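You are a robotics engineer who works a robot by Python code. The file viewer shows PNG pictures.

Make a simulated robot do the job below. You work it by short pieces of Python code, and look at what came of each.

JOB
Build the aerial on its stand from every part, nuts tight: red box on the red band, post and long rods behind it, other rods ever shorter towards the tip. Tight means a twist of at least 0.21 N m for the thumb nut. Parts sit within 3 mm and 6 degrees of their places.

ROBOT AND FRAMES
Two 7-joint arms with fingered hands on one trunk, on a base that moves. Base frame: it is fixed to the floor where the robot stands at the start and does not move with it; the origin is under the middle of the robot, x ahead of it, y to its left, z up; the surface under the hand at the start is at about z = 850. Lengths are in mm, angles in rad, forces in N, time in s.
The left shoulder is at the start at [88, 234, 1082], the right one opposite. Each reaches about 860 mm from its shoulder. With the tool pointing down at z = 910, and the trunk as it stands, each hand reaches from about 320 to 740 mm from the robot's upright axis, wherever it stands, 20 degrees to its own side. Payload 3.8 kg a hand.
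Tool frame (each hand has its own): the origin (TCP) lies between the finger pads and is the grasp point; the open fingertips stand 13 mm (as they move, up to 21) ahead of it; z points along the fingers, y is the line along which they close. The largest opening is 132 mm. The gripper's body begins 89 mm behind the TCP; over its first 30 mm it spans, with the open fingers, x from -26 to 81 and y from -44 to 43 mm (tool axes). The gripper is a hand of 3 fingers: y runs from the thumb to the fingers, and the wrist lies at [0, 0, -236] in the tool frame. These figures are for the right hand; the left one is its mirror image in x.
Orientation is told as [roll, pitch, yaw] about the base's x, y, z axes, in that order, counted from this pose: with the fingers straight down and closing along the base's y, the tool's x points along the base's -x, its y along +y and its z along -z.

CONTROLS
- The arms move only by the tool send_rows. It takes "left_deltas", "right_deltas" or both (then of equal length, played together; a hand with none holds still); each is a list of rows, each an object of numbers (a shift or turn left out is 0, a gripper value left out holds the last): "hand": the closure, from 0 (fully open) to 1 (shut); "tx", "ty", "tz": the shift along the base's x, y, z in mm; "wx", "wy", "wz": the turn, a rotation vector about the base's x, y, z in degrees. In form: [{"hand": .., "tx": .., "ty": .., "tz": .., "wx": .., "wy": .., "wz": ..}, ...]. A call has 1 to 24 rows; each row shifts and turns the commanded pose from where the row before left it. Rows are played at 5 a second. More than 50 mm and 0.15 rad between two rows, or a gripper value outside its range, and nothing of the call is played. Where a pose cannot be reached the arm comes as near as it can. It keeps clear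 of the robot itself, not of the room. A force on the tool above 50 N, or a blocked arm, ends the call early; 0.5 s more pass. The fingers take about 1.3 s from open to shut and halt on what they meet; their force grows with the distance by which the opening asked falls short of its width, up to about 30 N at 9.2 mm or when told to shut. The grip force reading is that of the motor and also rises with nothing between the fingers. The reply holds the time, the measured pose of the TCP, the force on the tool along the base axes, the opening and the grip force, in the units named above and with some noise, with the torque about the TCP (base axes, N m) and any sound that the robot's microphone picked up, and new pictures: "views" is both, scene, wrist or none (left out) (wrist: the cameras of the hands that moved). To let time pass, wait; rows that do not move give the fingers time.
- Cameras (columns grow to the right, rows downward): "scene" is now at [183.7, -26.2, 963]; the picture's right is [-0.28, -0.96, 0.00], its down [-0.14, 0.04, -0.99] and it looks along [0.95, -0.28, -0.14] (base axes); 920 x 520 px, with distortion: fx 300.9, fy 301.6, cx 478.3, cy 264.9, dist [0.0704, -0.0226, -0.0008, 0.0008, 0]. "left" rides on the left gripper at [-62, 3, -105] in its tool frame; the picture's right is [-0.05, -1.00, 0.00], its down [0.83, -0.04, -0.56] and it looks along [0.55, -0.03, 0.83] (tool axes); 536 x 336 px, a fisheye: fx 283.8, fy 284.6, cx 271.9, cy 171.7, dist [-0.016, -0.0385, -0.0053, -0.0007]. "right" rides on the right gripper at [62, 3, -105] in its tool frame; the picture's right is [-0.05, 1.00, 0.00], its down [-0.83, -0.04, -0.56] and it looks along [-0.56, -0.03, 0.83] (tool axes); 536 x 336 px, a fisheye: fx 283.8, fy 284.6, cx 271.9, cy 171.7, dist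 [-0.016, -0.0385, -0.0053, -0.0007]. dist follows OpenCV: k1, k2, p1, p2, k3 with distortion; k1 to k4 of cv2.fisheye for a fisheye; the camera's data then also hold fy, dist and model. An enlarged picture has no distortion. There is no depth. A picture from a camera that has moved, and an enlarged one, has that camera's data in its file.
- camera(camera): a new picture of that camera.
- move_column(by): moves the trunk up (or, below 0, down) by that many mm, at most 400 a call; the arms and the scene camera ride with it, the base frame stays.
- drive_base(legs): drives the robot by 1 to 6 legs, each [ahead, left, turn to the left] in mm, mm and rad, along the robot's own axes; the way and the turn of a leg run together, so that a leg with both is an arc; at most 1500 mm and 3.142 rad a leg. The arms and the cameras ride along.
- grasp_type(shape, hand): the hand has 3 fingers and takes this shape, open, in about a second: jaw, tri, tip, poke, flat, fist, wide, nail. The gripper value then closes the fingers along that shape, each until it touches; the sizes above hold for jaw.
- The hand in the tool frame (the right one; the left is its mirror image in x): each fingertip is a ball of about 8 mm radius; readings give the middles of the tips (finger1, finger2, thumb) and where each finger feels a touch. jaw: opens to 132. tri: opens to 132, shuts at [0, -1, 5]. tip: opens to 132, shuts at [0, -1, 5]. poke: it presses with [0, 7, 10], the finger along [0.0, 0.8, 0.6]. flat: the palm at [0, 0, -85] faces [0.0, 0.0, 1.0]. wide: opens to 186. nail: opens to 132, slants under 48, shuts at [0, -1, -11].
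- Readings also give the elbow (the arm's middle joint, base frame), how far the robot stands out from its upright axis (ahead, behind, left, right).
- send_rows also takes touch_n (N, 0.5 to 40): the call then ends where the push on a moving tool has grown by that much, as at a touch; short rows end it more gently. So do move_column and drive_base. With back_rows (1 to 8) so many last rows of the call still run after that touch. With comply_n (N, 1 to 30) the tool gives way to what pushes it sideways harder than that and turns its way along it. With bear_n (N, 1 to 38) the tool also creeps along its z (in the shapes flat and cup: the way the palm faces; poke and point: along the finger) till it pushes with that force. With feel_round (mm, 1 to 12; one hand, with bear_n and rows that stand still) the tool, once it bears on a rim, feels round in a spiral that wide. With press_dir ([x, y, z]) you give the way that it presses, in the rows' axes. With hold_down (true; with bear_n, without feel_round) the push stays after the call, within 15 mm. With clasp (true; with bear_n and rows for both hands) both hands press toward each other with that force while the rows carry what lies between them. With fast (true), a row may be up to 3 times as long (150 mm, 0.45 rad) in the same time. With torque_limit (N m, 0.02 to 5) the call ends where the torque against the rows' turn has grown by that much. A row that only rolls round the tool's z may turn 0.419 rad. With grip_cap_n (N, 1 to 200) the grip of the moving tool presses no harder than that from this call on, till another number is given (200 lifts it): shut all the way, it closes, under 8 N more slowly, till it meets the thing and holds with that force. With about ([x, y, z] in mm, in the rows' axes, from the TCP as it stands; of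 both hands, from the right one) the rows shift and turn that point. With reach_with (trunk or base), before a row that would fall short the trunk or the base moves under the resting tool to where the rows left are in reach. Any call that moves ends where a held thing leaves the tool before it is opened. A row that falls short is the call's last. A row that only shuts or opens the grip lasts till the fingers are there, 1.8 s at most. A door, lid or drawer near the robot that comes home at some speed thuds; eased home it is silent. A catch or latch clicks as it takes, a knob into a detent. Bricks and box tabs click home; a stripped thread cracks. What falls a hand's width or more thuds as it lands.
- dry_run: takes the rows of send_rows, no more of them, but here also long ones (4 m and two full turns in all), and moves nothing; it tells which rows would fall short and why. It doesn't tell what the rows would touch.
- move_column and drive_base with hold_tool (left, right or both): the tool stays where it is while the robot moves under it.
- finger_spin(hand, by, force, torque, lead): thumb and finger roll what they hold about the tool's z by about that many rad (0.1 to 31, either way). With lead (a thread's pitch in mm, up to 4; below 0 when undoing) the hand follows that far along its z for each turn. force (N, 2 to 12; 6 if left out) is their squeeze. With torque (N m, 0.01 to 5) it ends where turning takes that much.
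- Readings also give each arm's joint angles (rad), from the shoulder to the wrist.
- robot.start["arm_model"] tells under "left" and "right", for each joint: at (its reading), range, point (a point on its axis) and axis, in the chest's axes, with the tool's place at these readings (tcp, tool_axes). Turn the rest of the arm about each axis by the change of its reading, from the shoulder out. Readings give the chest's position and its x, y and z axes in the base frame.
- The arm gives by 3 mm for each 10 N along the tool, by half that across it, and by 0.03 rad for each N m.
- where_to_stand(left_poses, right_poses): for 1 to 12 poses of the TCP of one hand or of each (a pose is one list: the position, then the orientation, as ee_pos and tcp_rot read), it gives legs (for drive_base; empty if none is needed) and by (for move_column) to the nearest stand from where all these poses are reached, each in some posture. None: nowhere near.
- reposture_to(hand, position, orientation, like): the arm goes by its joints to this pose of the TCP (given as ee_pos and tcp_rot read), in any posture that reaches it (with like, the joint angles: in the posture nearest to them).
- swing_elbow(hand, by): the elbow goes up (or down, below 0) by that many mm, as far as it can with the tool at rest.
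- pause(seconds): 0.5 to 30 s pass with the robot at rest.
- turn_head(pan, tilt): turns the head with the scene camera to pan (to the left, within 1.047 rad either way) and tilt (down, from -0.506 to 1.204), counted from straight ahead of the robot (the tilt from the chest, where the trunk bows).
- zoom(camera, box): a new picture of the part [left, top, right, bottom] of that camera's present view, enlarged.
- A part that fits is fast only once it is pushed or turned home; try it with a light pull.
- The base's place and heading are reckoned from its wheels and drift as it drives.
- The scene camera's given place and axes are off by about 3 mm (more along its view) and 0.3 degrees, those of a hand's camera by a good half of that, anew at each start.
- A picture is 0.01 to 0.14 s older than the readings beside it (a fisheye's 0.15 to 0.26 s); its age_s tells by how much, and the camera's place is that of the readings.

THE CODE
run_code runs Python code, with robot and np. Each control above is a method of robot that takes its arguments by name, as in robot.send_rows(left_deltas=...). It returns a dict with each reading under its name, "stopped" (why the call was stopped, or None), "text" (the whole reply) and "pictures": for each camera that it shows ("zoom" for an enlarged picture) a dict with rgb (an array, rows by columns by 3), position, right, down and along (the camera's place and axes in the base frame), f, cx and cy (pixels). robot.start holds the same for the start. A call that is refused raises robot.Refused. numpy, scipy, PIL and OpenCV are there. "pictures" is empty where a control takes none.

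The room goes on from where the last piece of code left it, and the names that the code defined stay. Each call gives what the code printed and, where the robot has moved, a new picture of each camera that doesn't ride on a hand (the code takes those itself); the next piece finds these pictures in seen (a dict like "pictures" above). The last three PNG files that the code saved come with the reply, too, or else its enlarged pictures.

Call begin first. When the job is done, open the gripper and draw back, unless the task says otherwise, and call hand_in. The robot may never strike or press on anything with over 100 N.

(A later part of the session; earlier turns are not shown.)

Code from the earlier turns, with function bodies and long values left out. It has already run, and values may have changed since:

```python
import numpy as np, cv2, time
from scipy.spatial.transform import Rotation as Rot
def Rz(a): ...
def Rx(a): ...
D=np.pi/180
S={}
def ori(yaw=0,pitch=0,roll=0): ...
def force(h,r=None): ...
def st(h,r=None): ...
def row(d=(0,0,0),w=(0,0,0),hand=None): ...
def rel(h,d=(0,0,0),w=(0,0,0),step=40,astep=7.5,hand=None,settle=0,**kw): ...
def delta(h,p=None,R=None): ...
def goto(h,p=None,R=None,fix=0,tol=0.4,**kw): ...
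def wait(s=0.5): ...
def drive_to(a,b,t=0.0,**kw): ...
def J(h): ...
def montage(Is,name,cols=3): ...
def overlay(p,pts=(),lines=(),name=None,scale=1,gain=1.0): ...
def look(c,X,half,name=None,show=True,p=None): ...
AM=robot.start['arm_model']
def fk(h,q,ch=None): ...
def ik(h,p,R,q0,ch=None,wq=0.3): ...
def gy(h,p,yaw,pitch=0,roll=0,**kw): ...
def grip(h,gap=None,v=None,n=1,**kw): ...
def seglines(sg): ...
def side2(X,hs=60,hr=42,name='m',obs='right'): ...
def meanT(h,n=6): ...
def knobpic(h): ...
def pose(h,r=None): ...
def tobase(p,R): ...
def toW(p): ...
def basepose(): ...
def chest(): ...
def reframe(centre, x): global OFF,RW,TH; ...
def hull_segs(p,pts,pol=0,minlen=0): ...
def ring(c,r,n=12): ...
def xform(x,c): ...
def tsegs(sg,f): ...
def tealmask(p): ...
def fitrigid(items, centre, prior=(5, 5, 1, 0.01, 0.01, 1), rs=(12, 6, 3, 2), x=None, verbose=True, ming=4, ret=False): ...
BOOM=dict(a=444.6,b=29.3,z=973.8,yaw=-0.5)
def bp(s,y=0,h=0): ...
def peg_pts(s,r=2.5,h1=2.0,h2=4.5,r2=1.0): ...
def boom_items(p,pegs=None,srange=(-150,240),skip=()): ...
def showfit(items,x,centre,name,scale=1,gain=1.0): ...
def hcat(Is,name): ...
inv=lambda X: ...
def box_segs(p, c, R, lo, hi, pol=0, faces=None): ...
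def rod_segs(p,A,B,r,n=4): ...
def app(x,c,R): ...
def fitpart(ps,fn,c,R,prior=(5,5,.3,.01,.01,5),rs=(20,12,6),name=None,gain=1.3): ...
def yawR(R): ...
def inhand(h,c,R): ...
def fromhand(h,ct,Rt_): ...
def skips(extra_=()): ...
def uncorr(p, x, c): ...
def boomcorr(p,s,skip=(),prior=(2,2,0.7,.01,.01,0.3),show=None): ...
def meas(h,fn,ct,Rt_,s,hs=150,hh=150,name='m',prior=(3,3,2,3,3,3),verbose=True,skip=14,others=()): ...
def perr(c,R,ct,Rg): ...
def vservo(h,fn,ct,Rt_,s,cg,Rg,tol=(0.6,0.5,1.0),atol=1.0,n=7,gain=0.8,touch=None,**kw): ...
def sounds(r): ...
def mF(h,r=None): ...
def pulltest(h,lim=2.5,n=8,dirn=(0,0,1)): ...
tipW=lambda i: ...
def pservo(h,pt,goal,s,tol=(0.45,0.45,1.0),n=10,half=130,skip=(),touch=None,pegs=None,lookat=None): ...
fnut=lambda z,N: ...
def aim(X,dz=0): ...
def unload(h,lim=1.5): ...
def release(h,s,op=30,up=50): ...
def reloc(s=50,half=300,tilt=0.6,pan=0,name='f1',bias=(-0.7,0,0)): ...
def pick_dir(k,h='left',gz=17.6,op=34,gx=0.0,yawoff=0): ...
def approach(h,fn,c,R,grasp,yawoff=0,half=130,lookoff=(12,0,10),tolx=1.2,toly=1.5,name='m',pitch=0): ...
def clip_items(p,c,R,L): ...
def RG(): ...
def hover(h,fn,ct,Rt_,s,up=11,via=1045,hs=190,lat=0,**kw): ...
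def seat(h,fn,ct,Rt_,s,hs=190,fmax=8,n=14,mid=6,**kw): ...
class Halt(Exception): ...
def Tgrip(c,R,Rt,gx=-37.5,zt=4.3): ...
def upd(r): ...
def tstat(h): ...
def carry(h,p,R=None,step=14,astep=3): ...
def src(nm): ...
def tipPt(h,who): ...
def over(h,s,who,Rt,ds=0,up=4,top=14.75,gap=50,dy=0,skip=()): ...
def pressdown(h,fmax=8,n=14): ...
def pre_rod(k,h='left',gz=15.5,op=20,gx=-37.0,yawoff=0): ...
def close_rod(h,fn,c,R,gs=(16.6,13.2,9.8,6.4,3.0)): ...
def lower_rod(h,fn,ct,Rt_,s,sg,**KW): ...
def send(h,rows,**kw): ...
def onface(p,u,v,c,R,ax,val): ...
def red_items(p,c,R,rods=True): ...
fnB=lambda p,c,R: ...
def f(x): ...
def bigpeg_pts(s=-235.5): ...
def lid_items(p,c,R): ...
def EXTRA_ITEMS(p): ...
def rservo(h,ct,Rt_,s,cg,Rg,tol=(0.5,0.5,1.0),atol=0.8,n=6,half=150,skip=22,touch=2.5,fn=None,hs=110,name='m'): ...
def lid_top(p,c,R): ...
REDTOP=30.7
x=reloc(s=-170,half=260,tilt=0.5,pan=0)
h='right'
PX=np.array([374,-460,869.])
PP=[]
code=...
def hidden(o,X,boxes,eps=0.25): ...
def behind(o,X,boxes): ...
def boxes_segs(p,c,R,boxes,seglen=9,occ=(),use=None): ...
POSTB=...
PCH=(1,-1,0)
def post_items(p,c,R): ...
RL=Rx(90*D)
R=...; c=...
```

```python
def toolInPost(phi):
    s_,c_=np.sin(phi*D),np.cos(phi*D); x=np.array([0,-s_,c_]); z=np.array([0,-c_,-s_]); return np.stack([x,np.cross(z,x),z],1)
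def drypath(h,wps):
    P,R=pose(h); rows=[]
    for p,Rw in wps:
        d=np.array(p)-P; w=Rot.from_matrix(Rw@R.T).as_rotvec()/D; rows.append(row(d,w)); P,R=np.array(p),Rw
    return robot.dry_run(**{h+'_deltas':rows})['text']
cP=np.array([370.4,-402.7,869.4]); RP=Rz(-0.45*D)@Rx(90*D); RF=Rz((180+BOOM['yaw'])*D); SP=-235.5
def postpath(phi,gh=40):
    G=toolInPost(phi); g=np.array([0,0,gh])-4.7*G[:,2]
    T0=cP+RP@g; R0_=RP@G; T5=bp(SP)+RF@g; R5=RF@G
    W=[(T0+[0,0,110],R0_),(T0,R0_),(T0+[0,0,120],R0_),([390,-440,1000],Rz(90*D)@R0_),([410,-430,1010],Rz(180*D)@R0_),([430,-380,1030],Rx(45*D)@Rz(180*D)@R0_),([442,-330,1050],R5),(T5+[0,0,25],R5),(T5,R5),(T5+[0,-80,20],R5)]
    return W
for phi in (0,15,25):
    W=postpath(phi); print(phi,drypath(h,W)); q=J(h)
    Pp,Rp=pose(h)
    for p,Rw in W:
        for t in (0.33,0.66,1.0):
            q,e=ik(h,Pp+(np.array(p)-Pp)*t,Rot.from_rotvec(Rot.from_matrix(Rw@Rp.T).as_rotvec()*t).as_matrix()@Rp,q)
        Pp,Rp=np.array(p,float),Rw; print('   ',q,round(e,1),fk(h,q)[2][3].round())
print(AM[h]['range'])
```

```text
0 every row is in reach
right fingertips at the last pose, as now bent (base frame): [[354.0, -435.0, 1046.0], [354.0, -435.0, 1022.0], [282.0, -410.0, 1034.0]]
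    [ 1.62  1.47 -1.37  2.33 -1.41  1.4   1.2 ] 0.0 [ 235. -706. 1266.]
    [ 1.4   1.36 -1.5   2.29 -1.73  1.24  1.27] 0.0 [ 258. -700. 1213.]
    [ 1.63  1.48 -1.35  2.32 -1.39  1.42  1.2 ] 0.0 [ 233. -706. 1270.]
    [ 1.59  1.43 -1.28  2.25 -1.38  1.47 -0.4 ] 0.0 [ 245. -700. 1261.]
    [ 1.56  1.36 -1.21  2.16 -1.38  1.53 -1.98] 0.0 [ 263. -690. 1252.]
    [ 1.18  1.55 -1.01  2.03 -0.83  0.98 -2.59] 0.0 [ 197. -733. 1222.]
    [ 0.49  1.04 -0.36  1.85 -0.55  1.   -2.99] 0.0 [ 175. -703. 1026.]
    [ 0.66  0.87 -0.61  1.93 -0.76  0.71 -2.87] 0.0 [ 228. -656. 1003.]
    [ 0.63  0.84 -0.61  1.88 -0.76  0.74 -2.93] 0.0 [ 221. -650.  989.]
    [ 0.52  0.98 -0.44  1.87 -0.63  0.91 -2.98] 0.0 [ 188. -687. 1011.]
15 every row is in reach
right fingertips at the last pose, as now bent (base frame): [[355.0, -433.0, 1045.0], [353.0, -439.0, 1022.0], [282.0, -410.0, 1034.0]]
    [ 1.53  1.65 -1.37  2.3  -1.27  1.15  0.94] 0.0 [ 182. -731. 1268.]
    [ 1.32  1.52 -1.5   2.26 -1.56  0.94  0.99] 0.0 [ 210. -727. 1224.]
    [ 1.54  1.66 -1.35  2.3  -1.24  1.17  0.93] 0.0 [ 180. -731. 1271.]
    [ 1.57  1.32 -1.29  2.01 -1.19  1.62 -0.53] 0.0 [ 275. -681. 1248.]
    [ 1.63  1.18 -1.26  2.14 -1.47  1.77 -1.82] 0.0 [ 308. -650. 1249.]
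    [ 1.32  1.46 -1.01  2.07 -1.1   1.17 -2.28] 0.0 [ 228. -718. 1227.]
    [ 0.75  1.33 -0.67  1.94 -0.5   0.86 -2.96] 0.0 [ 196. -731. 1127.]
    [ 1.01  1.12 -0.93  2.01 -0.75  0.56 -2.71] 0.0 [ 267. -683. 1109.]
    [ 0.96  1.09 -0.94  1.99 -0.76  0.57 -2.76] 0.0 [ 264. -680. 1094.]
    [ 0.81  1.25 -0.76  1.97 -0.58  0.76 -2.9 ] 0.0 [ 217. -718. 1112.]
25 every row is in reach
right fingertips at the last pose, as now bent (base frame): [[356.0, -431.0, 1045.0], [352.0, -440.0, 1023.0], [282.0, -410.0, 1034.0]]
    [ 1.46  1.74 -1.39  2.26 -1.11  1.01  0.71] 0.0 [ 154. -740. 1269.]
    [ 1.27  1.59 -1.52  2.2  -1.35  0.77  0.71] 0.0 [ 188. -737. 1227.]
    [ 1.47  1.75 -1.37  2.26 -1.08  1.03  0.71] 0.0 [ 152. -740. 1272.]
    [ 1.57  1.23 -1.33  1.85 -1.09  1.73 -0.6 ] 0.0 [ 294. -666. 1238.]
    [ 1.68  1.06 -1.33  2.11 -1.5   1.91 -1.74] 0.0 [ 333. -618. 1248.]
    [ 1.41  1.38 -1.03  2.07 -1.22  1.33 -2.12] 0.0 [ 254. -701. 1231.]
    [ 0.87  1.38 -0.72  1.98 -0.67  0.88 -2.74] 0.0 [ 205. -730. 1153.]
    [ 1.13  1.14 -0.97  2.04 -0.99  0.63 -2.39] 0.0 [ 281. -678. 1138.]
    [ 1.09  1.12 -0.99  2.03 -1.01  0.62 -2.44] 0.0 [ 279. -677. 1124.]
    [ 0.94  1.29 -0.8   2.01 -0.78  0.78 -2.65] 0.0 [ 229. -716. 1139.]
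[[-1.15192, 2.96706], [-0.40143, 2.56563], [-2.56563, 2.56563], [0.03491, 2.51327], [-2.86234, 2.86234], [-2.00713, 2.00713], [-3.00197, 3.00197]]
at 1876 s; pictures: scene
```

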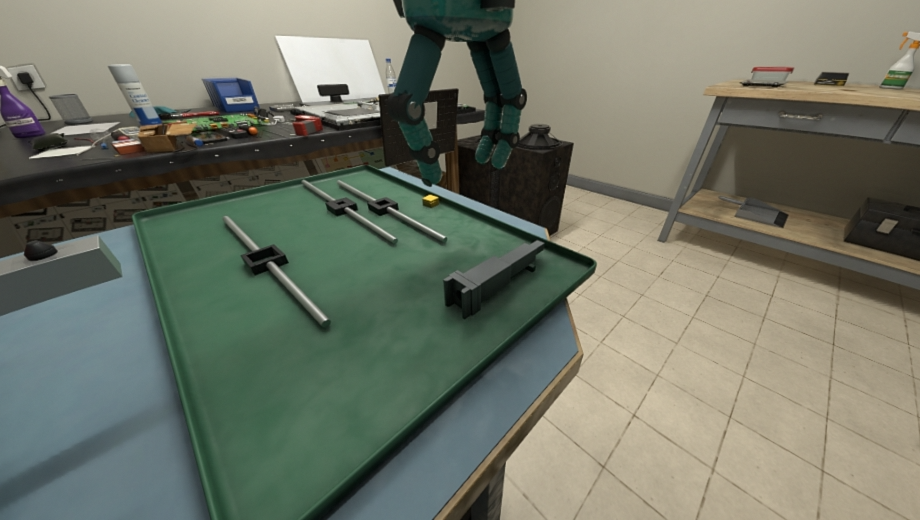

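```python
code='''
def approachG(h,fn,c,R,g,G,up=(45,18,0),half=140,lookat=(0,0,0),tol=1.1,prior=(5,5,.03,.01,.01,5),name='a1',n=5):
    for k,u in enumerate(up):
        T=c+R@g+[0,0,u]; r=goto(h,T,R@G,step=12 if k==0 else 4,astep=4,**({} if k==0 else dict(touch_n=3)))
        if r.get('stopped'): st(h); return None
        for i in range(1 if u>0 else n):
            wait(0.6); z=look(h,c+R@np.array(lookat,float),half)
            c,R=fitpart([z],fn,c,R,rs=(20,12,6) if k==0 else (12,6),name=name,prior=prior)
            d,w=delta(h,c+R@g+[0,0,u],R@G); print(' err',d,w)
            if u>0 or (np.all(abs(d)<tol) and np.linalg.norm(w)<1.0) or i==n-1: break
            rel(h,0.65*d,0.8*w if np.linalg.norm(w)>0.5 else 0*w,settle=1)
    return c,R
'''
open('/workdir/lib40.py','w').write(code); exec(code)
G=toolInPost(22); g=np.array([0,1.0,40])-4.7*G[:,2]
grip(h,42); gy(h,[380,-445,1000],120); goto(h,cP+RP@g+[0,0,90],RP@G,step=25,astep=5); st(h)
out=approachG(h,post_items,cP,RP,g,G,lookat=(0,0,60),half=160); st(h)
overlay(look('scene',[372,-445,875],90),gain=1.4,name='w')
```

```text
right p [ 369.68 -443.99  965.3 ] rpy [  0.17 -22.17  89.59] F [ 0.63  0.01 -0.3 ] T [-0.    0.01 -0.03] gap 41.4 gf 0.1 | None right joints allow a turn about the tool's z of: [2.269, -3.84]
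part [ 372.06 -401.59  869.41] [90.   -0.   -0.41] sd [0.08 0.14 0.03 0.01 0.01 0.08] 136/150
 err [ 2.13 -0.4   1.77] [ 0.11  0.05 -0.21]
part [ 370.14 -401.07  869.43] [90.   -0.   -0.36] sd [0.09 0.14 0.03 0.01 0.01 0.06] 127/158
 err [-2.92  2.17 -3.61] [-0.    0.05  0.3 ]
STOPPED stopped in row 6 (right hand): the force on the tool changed by as much as was asked; the commanded pose now lies on the row's line, as far along as the tool got right_touch: [[15.9, 28.7, 14.3], -, -] | right joints allow a turn about the tool's z of: [2.094, -3.665] | stopped in row 6 (right hand): the force on the tool changed by as much as was asked; the commanded pose now lies on the row's line, as far along as the tool got
right p [ 370.24 -441.67  873.8 ] rpy [  0.34 -22.29  89.71] F [-0.14  0.69  0.3 ] T [ 0.   -0.01  0.02] gap 41.6 gf 0.0 | stopped in row 6 (right hand): the force on the tool changed by as much as was asked; the commanded pose now lies on the row's line, as far along as the tool got right_touch: [[15.9, 28.7, 14.3], -, -] | right joints allow a turn about the tool's z of: [2.094, -3.665] | stopped in row 6 (right hand): the force on the tool changed by as much as was asked; the commanded pose now lies on the row's line, as far along as the tool got
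right p [ 370.24 -441.67  873.8 ] rpy [  0.34 -22.29  89.71] F [-0.14  0.69  0.3 ] T [ 0.   -0.01  0.02] gap 41.6 gf 0.0 | stopped in row 6 (right hand): the force on the tool changed by as much as was asked; the commanded pose now lies on the row's line, as far along as the tool got right_touch: [[15.9, 28.7, 14.3], -, -] | right joints allow a turn about the tool's z of: [2.094, -3.665] | stopped in row 6 (right hand): the force on the tool changed by as much as was asked; the commanded pose now lies on the row's line, as far along as the tool got
at 1887 s; pictures: scene, a1.png, w.png
```

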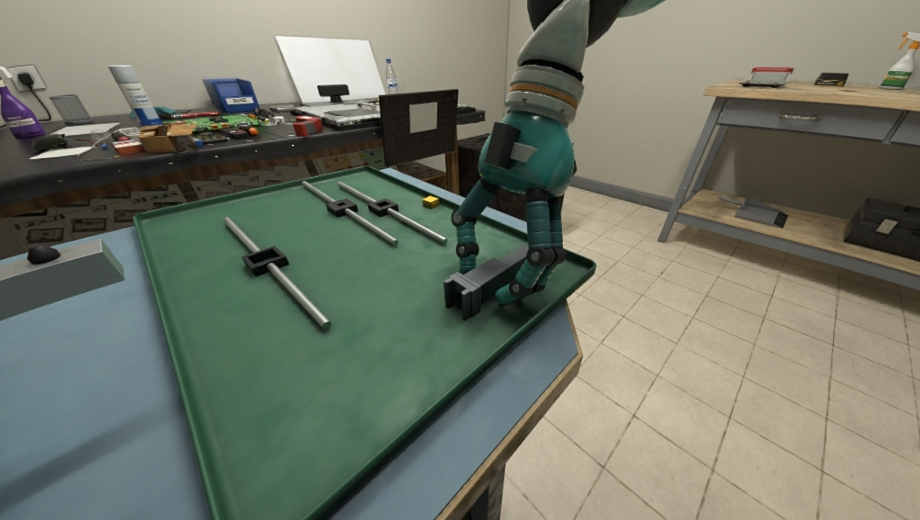

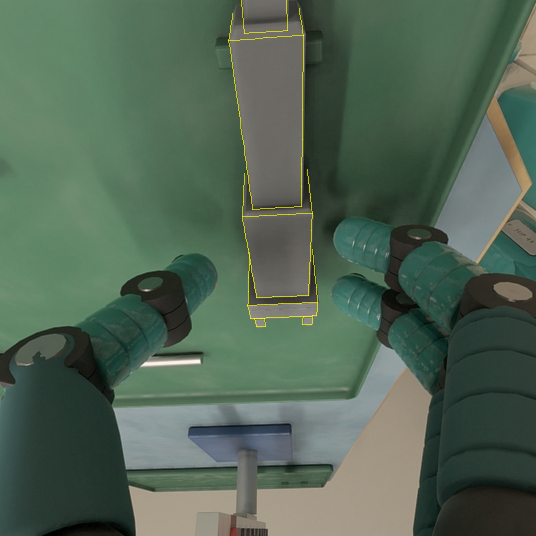

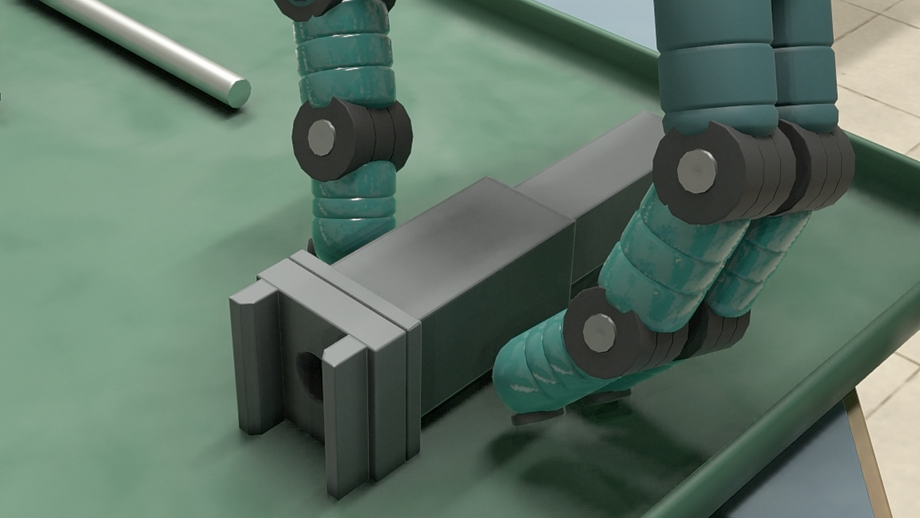

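```python
rel(h,(0,0,1.8),settle=2); wait(0.5); z=look(h,cP+RP@[0,0,60],160)
c,R=fitpart([z],post_items,[370.4,-401.5,869.4],RP,prior=(5,5,.03,.01,.01,5),rs=(12,6)); print(delta(h,c+R@g,R@G)); st(h)
ct,Rt_=inhand(h,c,R)
for gp in (36,31,27.5,24,20.5,17,14): grip(h,gp,n=2); tstat(h)
print(mF(h)); rel(h,(0,0,25),step=4); wait(0.7); tstat(h); st(h)
c,R=fromhand(h,ct,Rt_); z=look(h,c+R@[0,0,60],160); z2=look('scene',c+R@[0,0,60],100)
c,R=fitpart([z,z2],post_items,c,R,prior=(3,3,2,2,2,3),rs=(14,8,5),name='v'); ct,Rt_=inhand(h,c,R); print(ct,-G.T@g,Rot.from_matrix(Rt_@G).as_rotvec()/D)
```

```text
part [ 370.3  -400.56  869.43] [90.   -0.   -0.03] sd [0.1  0.17 0.03 0.01 0.01 0.08] 90/134
(array([ 0.65, -0.86, -0.61]), array([-0.29, -0.21,  0.06]))
right p [ 369.63 -441.46  875.4 ] rpy [  0.23 -22.29  89.82] F [-0.36  0.4  -0.1 ] T [ 0.01 -0.01 -0.04] gap 41.6 gf 0.0 | None left_mean force: [0.12, -0.03, -0.2] | right_mean force: [-0.08, -0.06, -0.21]
1889.5 35.2 0.0 None
1890.6 30.6 0.0 None
1891.4 29.6 0.0 None
1892.7 23.3 2.0 [[11.8, 11.8, 5.1], [-10.9, 12.7, 4.9], [0.3, -12.4, 3.7]]
1894.0 21.3 4.2 [[11.6, 12.1, 4.8], [-11.1, 11.8, 5.0], [0.6, -11.9, 3.8]]
1894.8 21.8 15.7 [[11.9, 12.1, 4.4], [-10.5, 11.7, 4.1], [0.1, -12.2, 2.9]]
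1895.6 22.2 25.9 [[11.9, 12.2, 4.0], [-10.1, 12.1, 4.0], [-0.8, -11.8, 3.0]]
[ 0.01  0.11 -0.02]
1898.2 22.2 25.5 [[11.9, 12.9, 4.1], [-10.8, 12.0, 3.5], [0.0, -11.5, 3.9]]
right p [ 370.6 -442.7  900. ] rpy [  0.23 -22.29  89.82] F [-0.58 -1.05  0.4 ] T [-0.02  0.02  0.02] gap 22.2 gf 25.5 | None left_mean force: [-0.08, -0.08, -0.01] | right_mean force: [0.17, 0.13, -0.57] | right_touch: [[11.9, 12.9, 4.1], [-10.8, 12.0, 3.5], [0.0, -11.5, 3.9]]
part [ 370.48 -403.22  895.07] [89.68 -1.28 -1.72] sd [0.06 0.07 0.06 0.07 0.14 0.04] 176/191
[-34.66   0.17  19.54] [-36.71   0.    20.61] [1.99 0.62 0.95]
at 1898 s; pictures: scene, v.png
```

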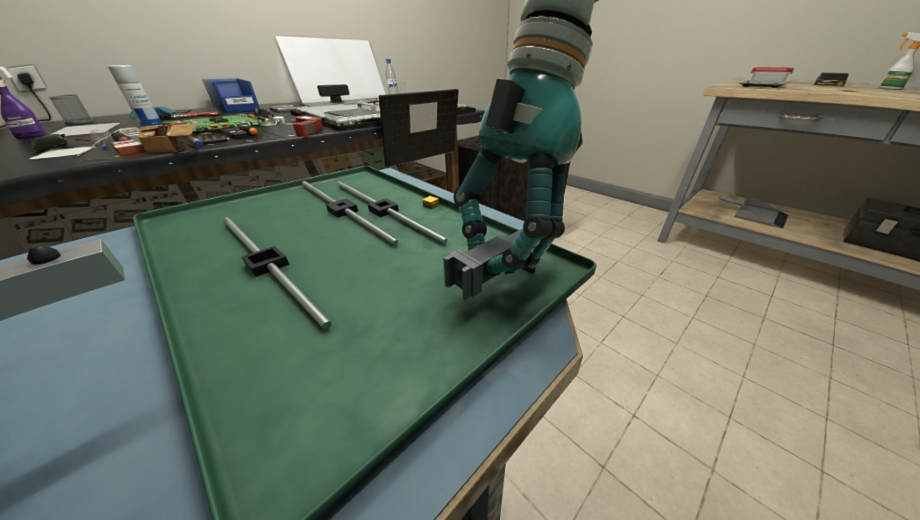

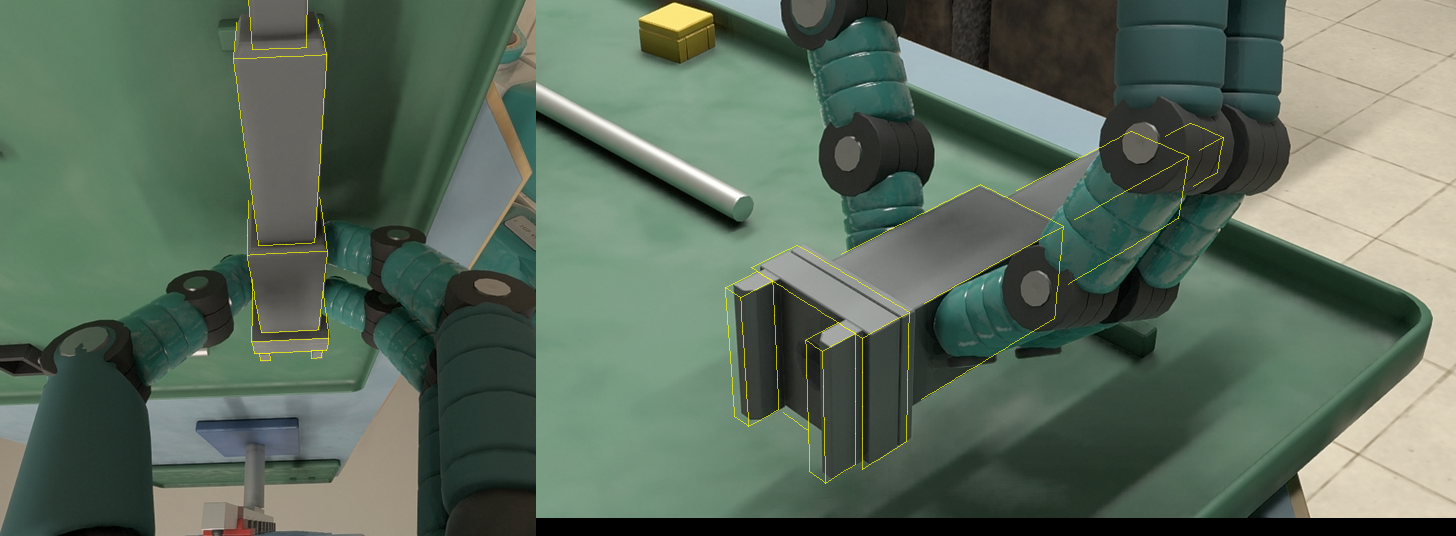

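```python
P,R0_=pose(h); R5=RF@Rt_.T
carry(h,[375,-445,975],step=15)
carry(h,[395,-440,975],Rz(90*D)@R0_,astep=5); carry(h,[415,-430,985],Rz(180*D)@R0_,astep=5); print(J(h),S['right_elbow'])
carry(h,[430,-380,1020],Rx(45*D)@Rz(180*D)@R0_,astep=4); print(J(h),S['right_elbow'])
carry(h,[442,-310,1045],R5,astep=4); print(J(h),S['right_elbow']); st(h)
aim(bp(-260,0,50),0.05); wait(0.5)
c,R=fromhand(h,ct,Rt_); z=look(h,c+R@[0,0,50],165); z2=look('scene',c+R@[0,0,50],190)
hcat([overlay(q,lines=[l for it in post_items(q,c,R) for l in seglines(it[1])],gain=1.3) for q in (z,z2)],'v')
```

```text
1899.8 22.2 25.5 [[11.5, 12.8, 4.0], [-10.8, 12.1, 4.6], [0.6, -12.7, 3.0]]
1904.3 22.2 26.2 [[12.3, 12.6, 4.0], [-11.7, 11.4, 3.6], [-0.1, -11.3, 2.9]]
1908.7 22.2 25.4 [[11.8, 13.1, 4.4], [-11.0, 11.4, 3.6], [0.1, -11.6, 3.4]]
[ 1.69  1.08 -1.44  2.11 -1.54  1.77 -1.77] [96.4, -698.9, 1254.2]
1911.6 22.2 25.6 [[11.5, 12.9, 4.3], [-10.8, 12.1, 4.0], [-0.1, -12.0, 3.3]]
[ 1.46  1.41 -1.16  2.07 -1.19  1.22 -2.19] [-8.8, -749.3, 1243.4]
1914.6 21.8 25.1 [[12.9, 11.5, 4.2], [-10.4, 12.0, 4.8], [0.1, -12.3, 3.7]]
[ 0.95  1.39 -0.9   2.01 -0.57  0.72 -2.88] [-50.4, -758.6, 1166.8]
right p [ 442.34 -309.27 1045.4 ] rpy [  4.98  67.78 -87.4 ] F [ 0.99 -0.71 -0.8 ] T [ 0.02  0.01 -0.03] gap 21.8 gf 25.1 | None right_touch: [[12.9, 11.5, 4.2], [-10.4, 12.0, 4.8], [0.1, -12.3, 3.7]] | right joints allow a turn about the tool's z of: [6.283, -0.524]
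at 1917 s; pictures: scene, v.png
```

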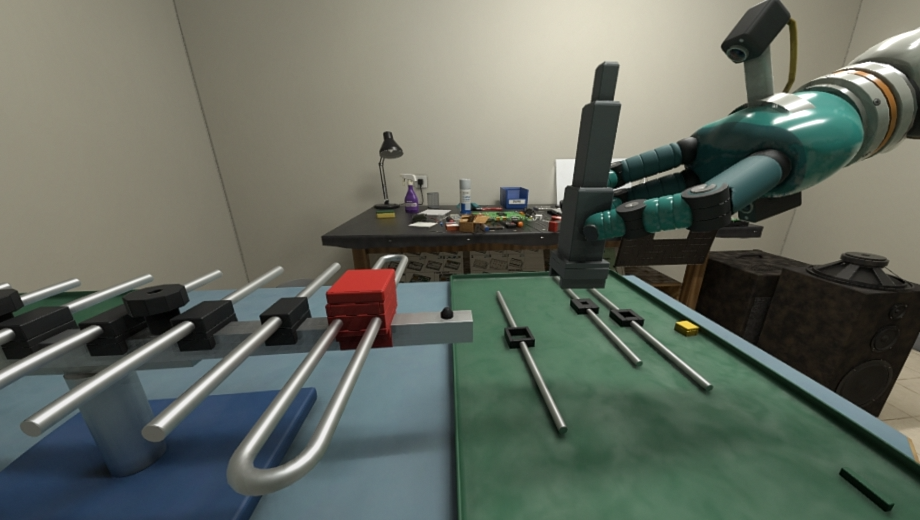

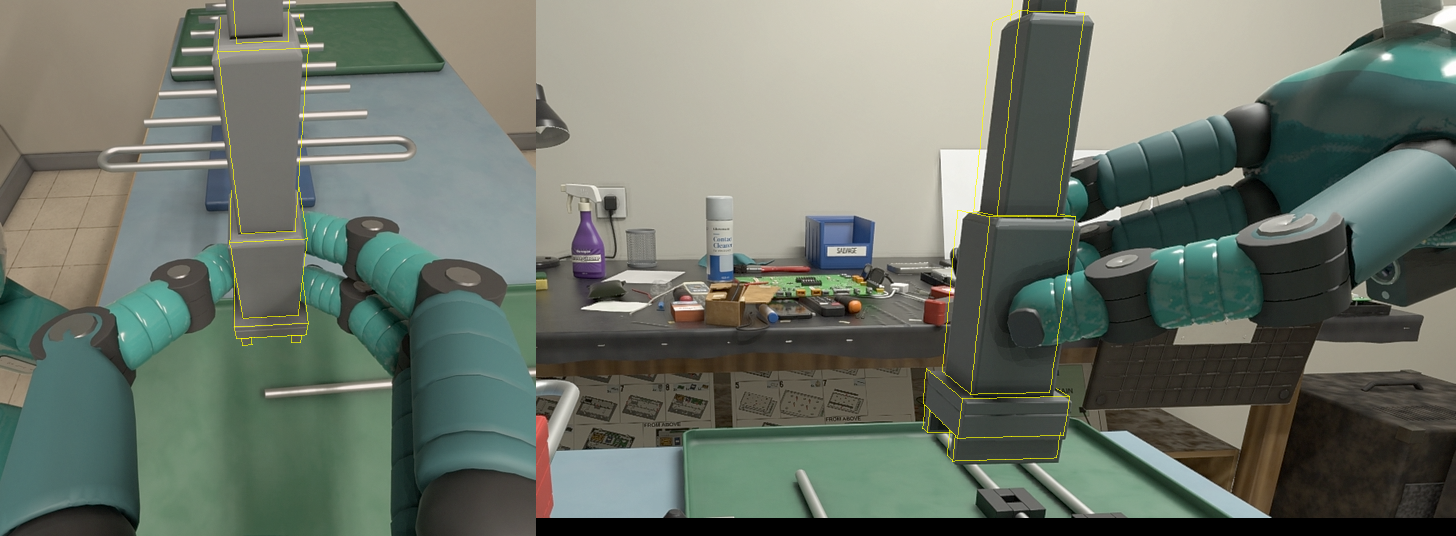

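```python
code='''
def post_items(p,c,R):
    sil,inn=boxes_segs(p,c,R,POSTB)
    return [(p,sil,2,(2,-2,0)),(p,sil,2,(.3,.4,.3))]+([(p,inn,2,(.3,.4,.3))] if inn else [])
def occl(items,p,occs):
    out=[]
    for q,sg,n,w in items:
        keep=[]
        for s_ in sg:
            A,B=np.array(s_[0]),np.array(s_[1]); hid=False
            for c,R,boxes in occs:
                o=R.T@(p['position']-c)
                if any(hidden(o,R.T@(A+(B-A)*t-c),boxes,eps=0.3) for t in(0.1,0.5,0.9)): hid=True; break
            if not hid: keep.append(s_)
        if keep: out.append((q,keep,n,w))
    return out
def grow(boxes,m): return [(np.array(lo)-m,np.array(hi)+m) for lo,hi in boxes]
def endface(p):
    Rg=Rz(BOOM['yaw']*D); sil,inn=boxes_segs(p,bp(0),Rg,[((-9,-254.3,-18),(9,-200,0))],seglen=6)
    sg=[q for q in sil+inn if max((Rg.T@(q[0]-bp(0)))[1],(Rg.T@(q[1]-bp(0)))[1])<-200.5]
    return [(p,sg,2,(.3,.4,.3))]
def boomcorr2(p,s,occs,prior=(2,2,1.0,.01,.01,0.3),extra=None):
    it=EXTRA_ITEMS(p)+endface(p)+(extra(p) if extra else [])
    it=occl(it,p,list(occs)+[(bp(-178),Rz(BOOM['yaw']*D),[((-21.5,-17.5,0.5),(21.5,17.5,REDTOP-0.5))])])
    c=bp(s); x,sd,ni,n=fitrigid(it,c,prior=prior,rs=(12,7,4,2.5),verbose=False,ret=True)
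    return uncorr(p,x,c),x,sd,ni,n,it
def meas2(h,fn,ct,Rt_,s,boxes,views,name='m',prior=(3,3,2,2,2,2),verbose=True,extra=None):
    c,R=fromhand(h,ct,Rt_); qs=[]; xs=[]; its=[]
    for cm,off,half in views:
        p=look(cm,c+R@np.array(off,float),half)
        q,x,sd,ni,n,it=boomcorr2(p,s,[(c,R,grow(boxes,2.0))],extra=extra); qs.append(q); xs.append(x); its.append(it)
        if verbose: print('  boom',cm,x[[0,1,2,5]],sd[[0,1,2,5]],'%d/%d'%(ni,n))
    c,R=fitpart(qs,fn,c-xs[0][:3],R,prior=prior,rs=(14,8,5))
    if name: hcat([overlay(q,lines=[l for it in fn(q,c,R)+i for l in seglines(it[1])],gain=1.3) for q,i in zip(qs,its)],name)
    P,Rt=pose(h); P=P-xs[0][:3]
    return c,R,Rt.T@(c-P),Rt.T@R
def vservo2(h,fn,ct,Rt_,s,boxes,views,cg,Rg,tol=(0.6,0.6,1.0),atol=0.8,n=6,gain=0.8,touch=2.5,**kw):
    for i in range(n):
        c,R,ct,Rt_=meas2(h,fn,ct,Rt_,s,boxes,views,verbose=(i==0),**kw)
        e,w=perr(c,R,cg,Rg); print('   e',e,'w',w,'F',force(h))
        if (np.all(abs(e)<np.array(tol)) and np.linalg.norm(w)<atol) or i==n-1: break
        if np.linalg.norm(e)>18 or np.linalg.norm(w)>12: print('too far'); break
        P,Rt=pose(h); g=gain if i<2 else 0.55
        w=w*g if np.linalg.norm(w)>0.45 else w*0
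        Rw=Rot.from_rotvec(w*D).as_matrix(); dP=e*g+(Rt@ct-Rw@Rt@ct)
        r=rel(h,dP,w,step=2,astep=2,settle=2,**({} if touch is None else dict(touch_n=touch)))
        if r.get('stopped'): print('   stop',r['stopped'][:80],force(h))
        wait(0.5)
    return c,R,ct,Rt_
'''
open('/workdir/lib41.py','w').write(code); exec(code)
c,R=fitpart([z,z2],post_items,c,R,prior=(3,3,2,2,2,3),rs=(14,8,5)); ct,Rt_=inhand(h,c,R); print(ct)
R5=RF@Rt_.T; T=bp(SP,0,28)-R5@ct
carry(h,[T[0],T[1]-45,T[2]+8],R5,step=10); carry(h,T,R5,step=6); print(J(h)); aim(bp(SP,0,40),0.05); wait(0.6)
VW=[('right',(0,0,25),150),('scene',(0,10,50),200)]
c,R,ct,Rt_=meas2(h,post_items,ct,Rt_,SP,POSTB,VW); print(perr(c,R,bp(SP,0,28),RF),ct)
```

```text
part [ 443.68 -304.71 1005.35] [ -1.43   0.57 179.61] sd [0.08 0.06 0.04 0.05 0.05 0.16] 251/305
[-35.39  -0.56  19.55]
1918.1 21.8 25.4 [[12.0, 12.2, 4.1], [-10.3, 12.0, 4.5], [0.2, -11.8, 2.8]]
1920.2 21.8 25.6 [[12.0, 12.2, 3.8], [-11.5, 12.0, 5.7], [-0.6, -12.6, 3.0]]
[ 1.17  1.18 -1.07  2.07 -0.93  0.52 -2.46]
  boom right [ 0.71 -0.97 -2.26  0.11] [0.11 0.2  0.35 0.12] 47/50
  boom scene [-0.86 -0.1  -0.2   0.37] [0.22 0.07 0.11 0.09] 114/122
part [ 440.92 -205.5  1001.63] [   0.21    0.06 -179.85] sd [0.07 0.06 0.05 0.04 0.04 0.24] 210/263
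(array([ 0.81, -0.18,  0.57]), array([ 0.21,  0.06, -0.8 ])) [-37.4   -1.38  19.33]
at 1922 s; pictures: scene, m.png
```

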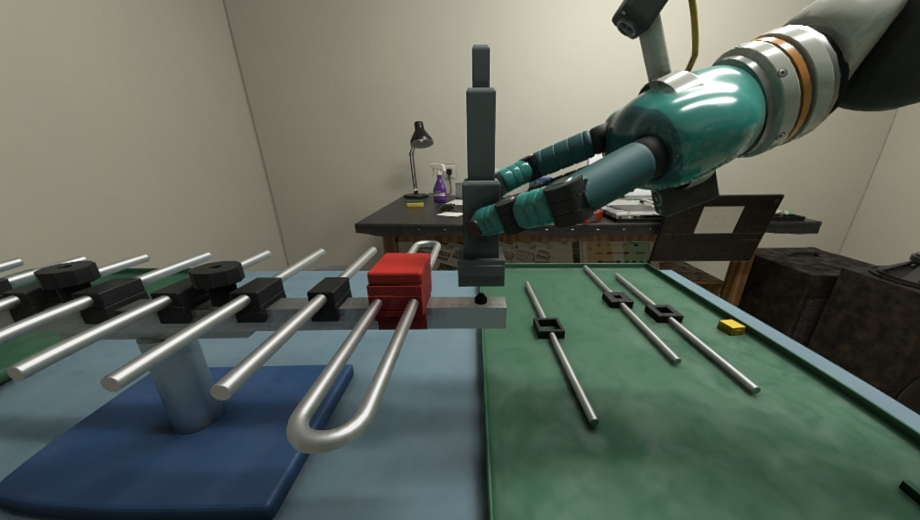

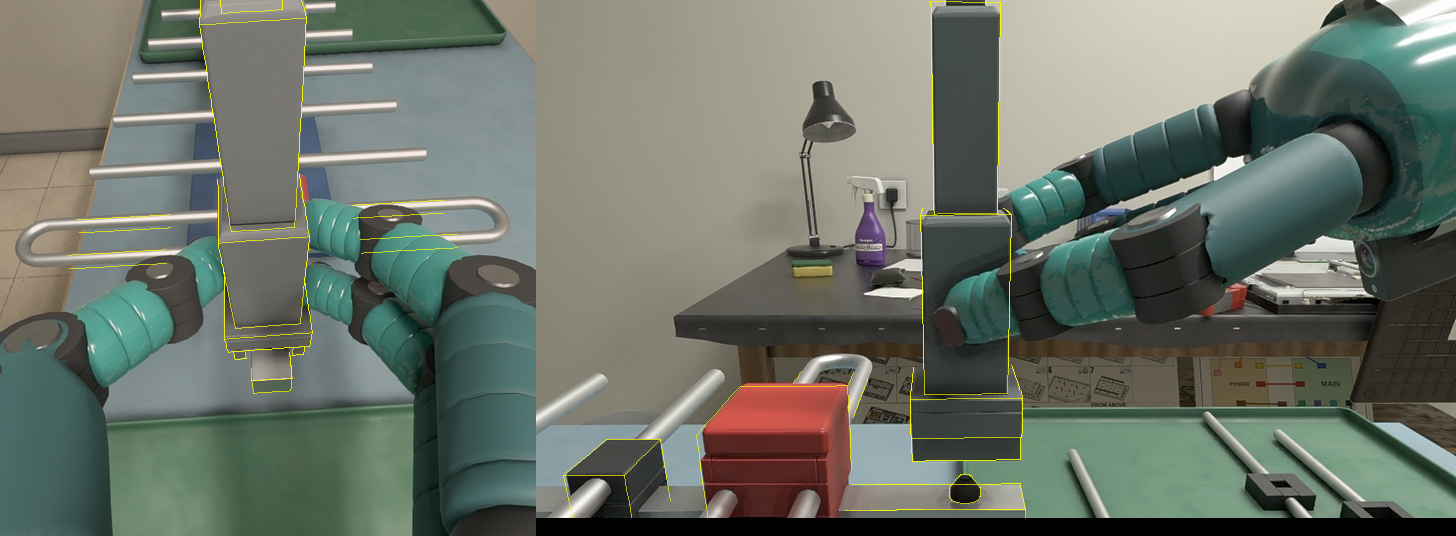

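```python
VW=[('right',(0,0,20),140),('scene',(0,10,40),200)]
rel(h,(0,0,-15),step=4,settle=2,touch_n=2.5); wait(0.5)
c,R,ct,Rt_=vservo2(h,post_items,ct,Rt_,SP,POSTB,VW,bp(SP,0,11),RF,name='v')
r=rel(h,(0,0,-5),step=1,settle=2,touch_n=2.5); print(r.get('stopped'),force(h)); wait(0.5)
c,R,ct,Rt_=vservo2(h,post_items,ct,Rt_,SP,POSTB,VW,bp(SP,0,6),RF,tol=(0.9,0.8,1.6),atol=1.3,n=3); tstat(h)
```

```text
boom right [ 0.45  0.13 -1.32  0.15] [0.12 0.17 0.26 0.09] 45/45
  boom scene [ 0.48  0.5  -0.66  0.16] [0.29 0.11 0.16 0.05] 86/94
part [ 441.54 -206.11  988.67] [   0.26    0.06 -179.64] sd [0.07 0.06 0.06 0.05 0.05 0.18] 204/246
   e [ 0.19  0.43 -3.47] w [ 0.26  0.06 -1.01] F [-0.34 -0.54  0.  ]
part [ 440.53 -205.8   985.  ] [   0.12    0.09 -179.34] sd [0.06 0.06 0.06 0.04 0.05 0.16] 215/262
   e [1.2  0.11 0.2 ] w [ 0.12  0.09 -1.31] F [-0.07  0.5  -0.6 ]
part [ 441.52 -205.78  985.74] [ -0.2    0.15 178.38] sd [0.07 0.06 0.06 0.05 0.04 0.22] 198/235
   e [ 0.21  0.09 -0.54] w [-0.2   0.16  0.97] F [ 0.62  0.64 -0.6 ]
part [ 441.61 -206.21  985.33] [  0.25   0.03 178.68] sd [0.07 0.06 0.07 0.04 0.05 0.23] 176/235
   e [ 0.12  0.53 -0.13] w [0.25 0.02 0.67] F [ 0.07 -0.19  0.3 ]
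None [ 0.46 -1.    0.5 ]
  boom right [-0.17  0.05 -1.8  -0.1 ] [0.1  0.16 0.24 0.08] 54/55
  boom scene [ 0.57  0.49 -0.79  0.18] [0.29 0.1  0.16 0.05] 88/97
part [ 441.95 -206.17  980.83] [  0.14  -0.22 178.89] sd [0.06 0.06 0.06 0.04 0.04 0.2 ] 195/244
   e [-0.22  0.49 -0.63] w [ 0.14 -0.22  0.46] F [-0.56 -0.52  0.5 ]
1929.9 21.8 24.9 [[11.9, 11.6, 3.0], [-11.4, 12.8, 5.0], [0.6, -11.7, 3.1]]
at 1930 s; pictures: scene, v.png, m.png
```

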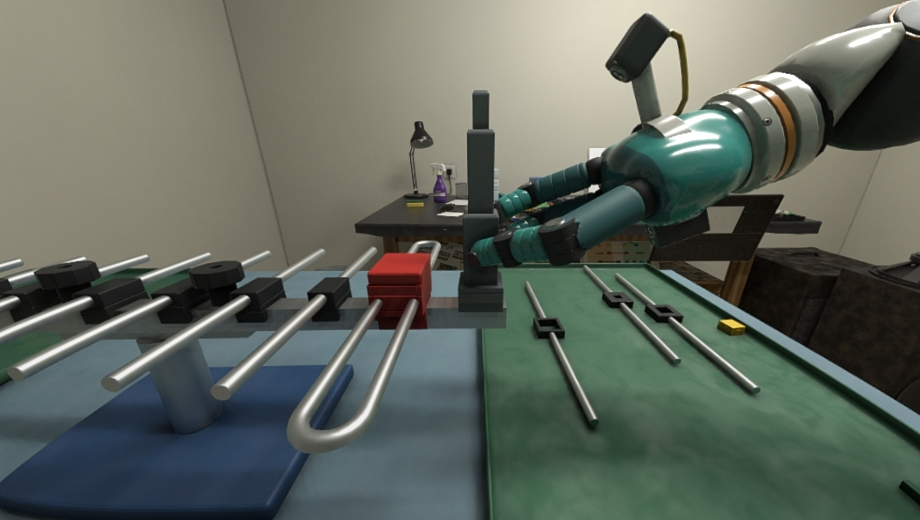

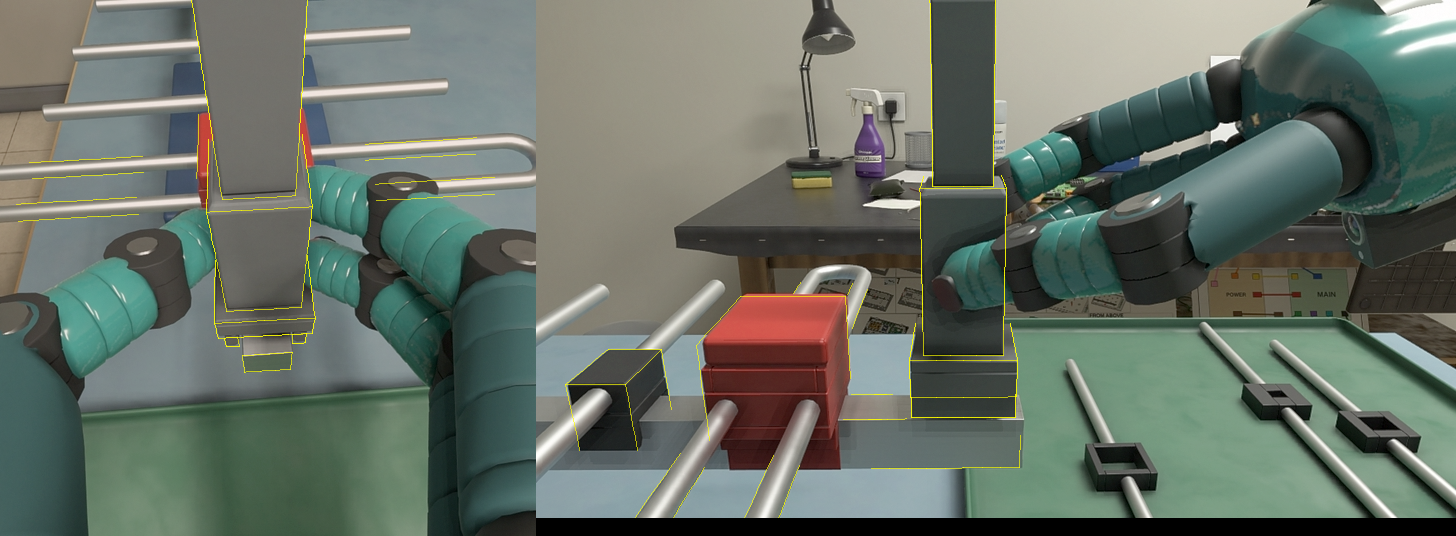

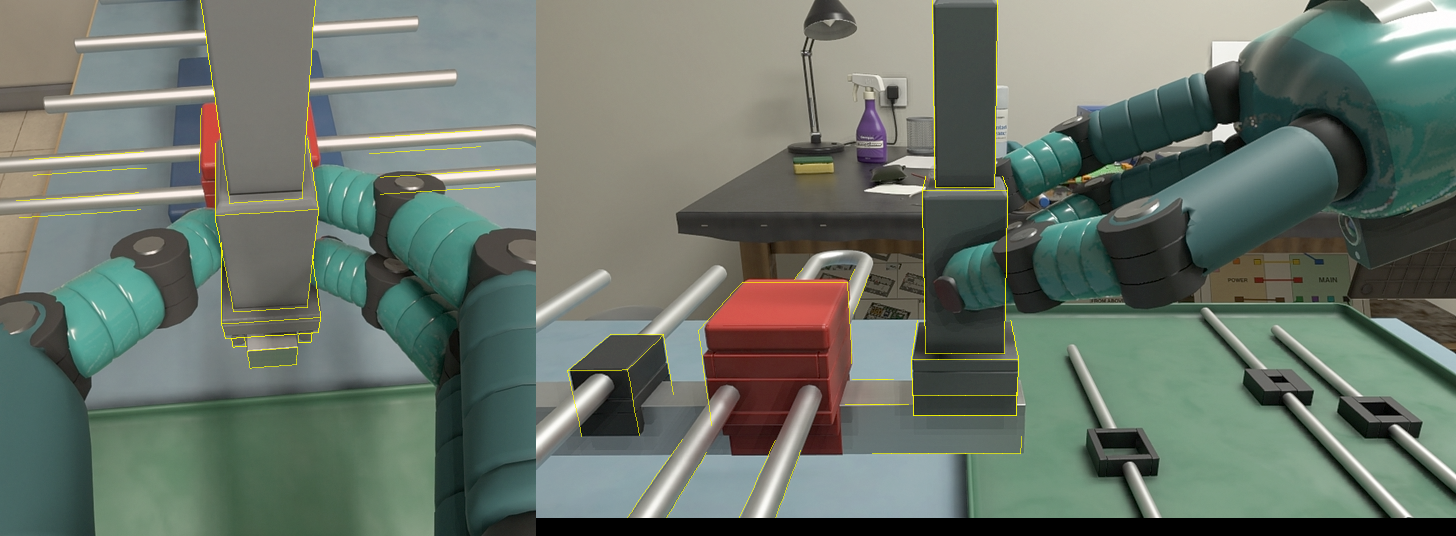

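```python
def pressdown(h,fmax=8,n=14,dz=1.0):
    snap=False
    for i in range(n):
        r=send(h,[row((0,0,-dz)),row(),row(),row()]); F=mF(h); snap=snap or any('snap' in l or 'click' in l for l in sounds(r))
        if np.linalg.norm(F)>0.9 or snap: print(i,'F',F,sounds(r),S.get(h+'_touch'))
        if F[2]>fmax or snap: break
    return snap
snap=pressdown(h,7,14); print(snap)
c,R,ct,Rt_=meas2(h,post_items,ct,Rt_,SP,POSTB,VW); print(perr(c,R,bp(SP),RF),ct); st(h)
```

```text
0 F [-0.85 -0.17 -0.27] [] [[11.5, 12.1, 4.5], [-10.4, 11.3, 5.7], [-0.1, -12.0, 3.7]]
2 F [-1.06  0.36  0.09] [] [[12.4, 12.0, 4.4], [-11.3, 12.0, 3.5], [0.5, -11.9, 2.6]]
3 F [-0.9  -0.25 -0.38] [] [[11.7, 12.5, 3.6], [-10.8, 12.3, 4.4], [-0.1, -12.4, 3.2]]
6 F [ 0.41 -0.6   2.65] [] [[11.9, 11.7, 4.4], [-11.3, 12.0, 4.5], [-0.1, -11.7, 3.5]]
7 F [-0.19 -0.58  5.33] ['heard: snap'] [[12.2, 11.6, 3.6], [-12.0, 12.5, 3.4], [0.2, -12.6, 2.7]]
True
  boom right [ 0.05  0.11 -1.73  0.03] [0.15 0.23 0.27 0.09] 45/46
  boom scene [ 0.51  0.52 -0.83  0.18] [0.29 0.1  0.15 0.05] 93/102
part [ 441.31 -206.23  974.56] [ -0.1   -0.08 178.45] sd [0.06 0.06 0.06 0.05 0.04 0.2 ] 192/227
(array([ 0.42,  0.54, -0.36]), array([-0.1 , -0.08,  0.9 ])) [-34.64  -2.79  20.19]
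right p [ 442.82 -210.96 1012.7 ] rpy [  3.72  66.52 -90.15] F [-0.9  -1.06  6.1 ] T [-0.    0.03  0.  ] gap 21.1 gf 23.3 | None left_mean force: [-0.34, 0.07, 0.32] | right_mean force: [-0.37, -0.48, 5.33] | right_touch: [[12.2, 11.6, 3.6], [-12.0, 12.5, 3.4], [0.2, -12.6, 2.7]] | right joints allow a turn about the tool's z of: [6.283, -0.698] | heard: snap
at 1937 s; pictures: scene, m.png
```

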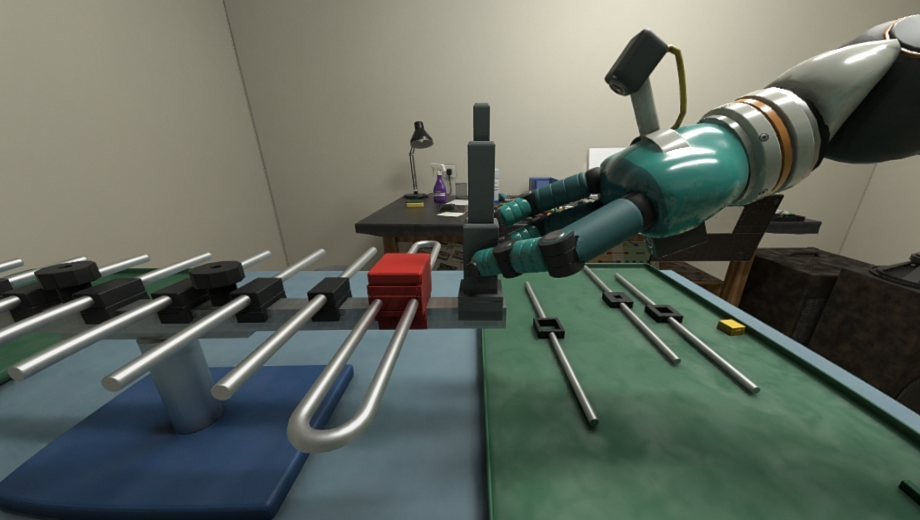

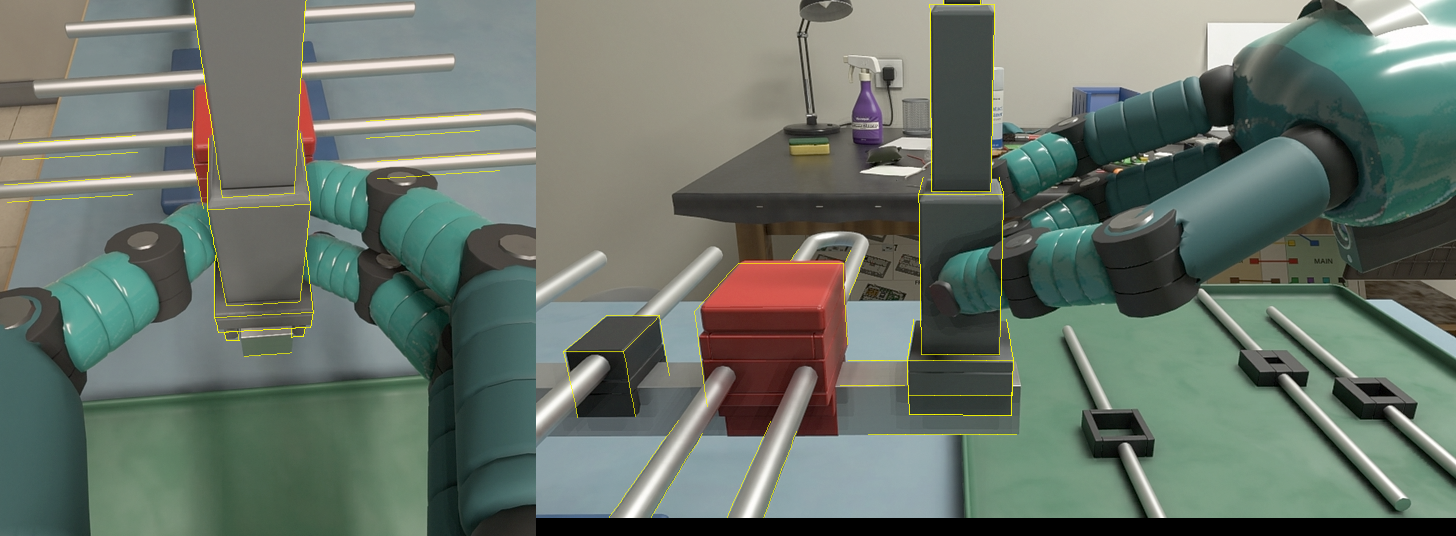

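```python
ok=pulltest(h,lim=2.2,n=10); print(ok)
if ok:
    grip(h,24,n=2); grip(h,45,n=2); P,Rt=pose(h); r=rel(h,-Rt[:,2]*45,step=6,touch_n=3); print(r.get('stopped')); POSTFREE=False
    goto(h,[442,-320,1050],Rt,step=20); wait(0.5)
    ps=[look('scene',bp(SP,10,55),210),look(h,bp(SP,0,50),160)]
    qs=[boomcorr2(p,SP,[(bp(SP),RF,grow(POSTB,2))])[0] for p in ps]
    c,R=fitpart(qs,post_items,bp(SP),RF,prior=(2,2,1,1,1,2),rs=(10,6),name='v'); print(c-bp(SP))
    goto(h,[450,-380,1040],ori(270,25),astep=6); goto(h,[480,-400,1040],ori(225),astep=6); goto(h,[500,-380,1020],ori(180),astep=6); print(J(h)); st(h)
```

```text
pull [-0.31 -0.21  2.85] []
  pull [-0.37 -0.32  3.17] []
  pull [ 0.27 -0.13  1.15] []
  pull [-1.29 -1.87 -1.97] []
  pull [-0.24 -2.61 -3.26] []
True
None
part [ 441.7  -206.22  974.36] [ -0.1   -0.04 178.02] sd [0.08 0.06 0.06 0.04 0.06 0.22] 331/379
[-0.03 -0.54  0.16]
[ 1.7   1.1  -1.34  1.77 -1.38  1.54 -0.53]
right p [ 500.06 -382.6  1020.8 ] rpy [  -0.06    0.11 -179.88] F [ 0.23 -0.34 -0.1 ] T [-0.   -0.02  0.02] gap 46.9 gf 0.1 | None right joints allow a turn about the tool's z of: [3.491, -2.443]
at 1956 s; pictures: scene, v.png
```

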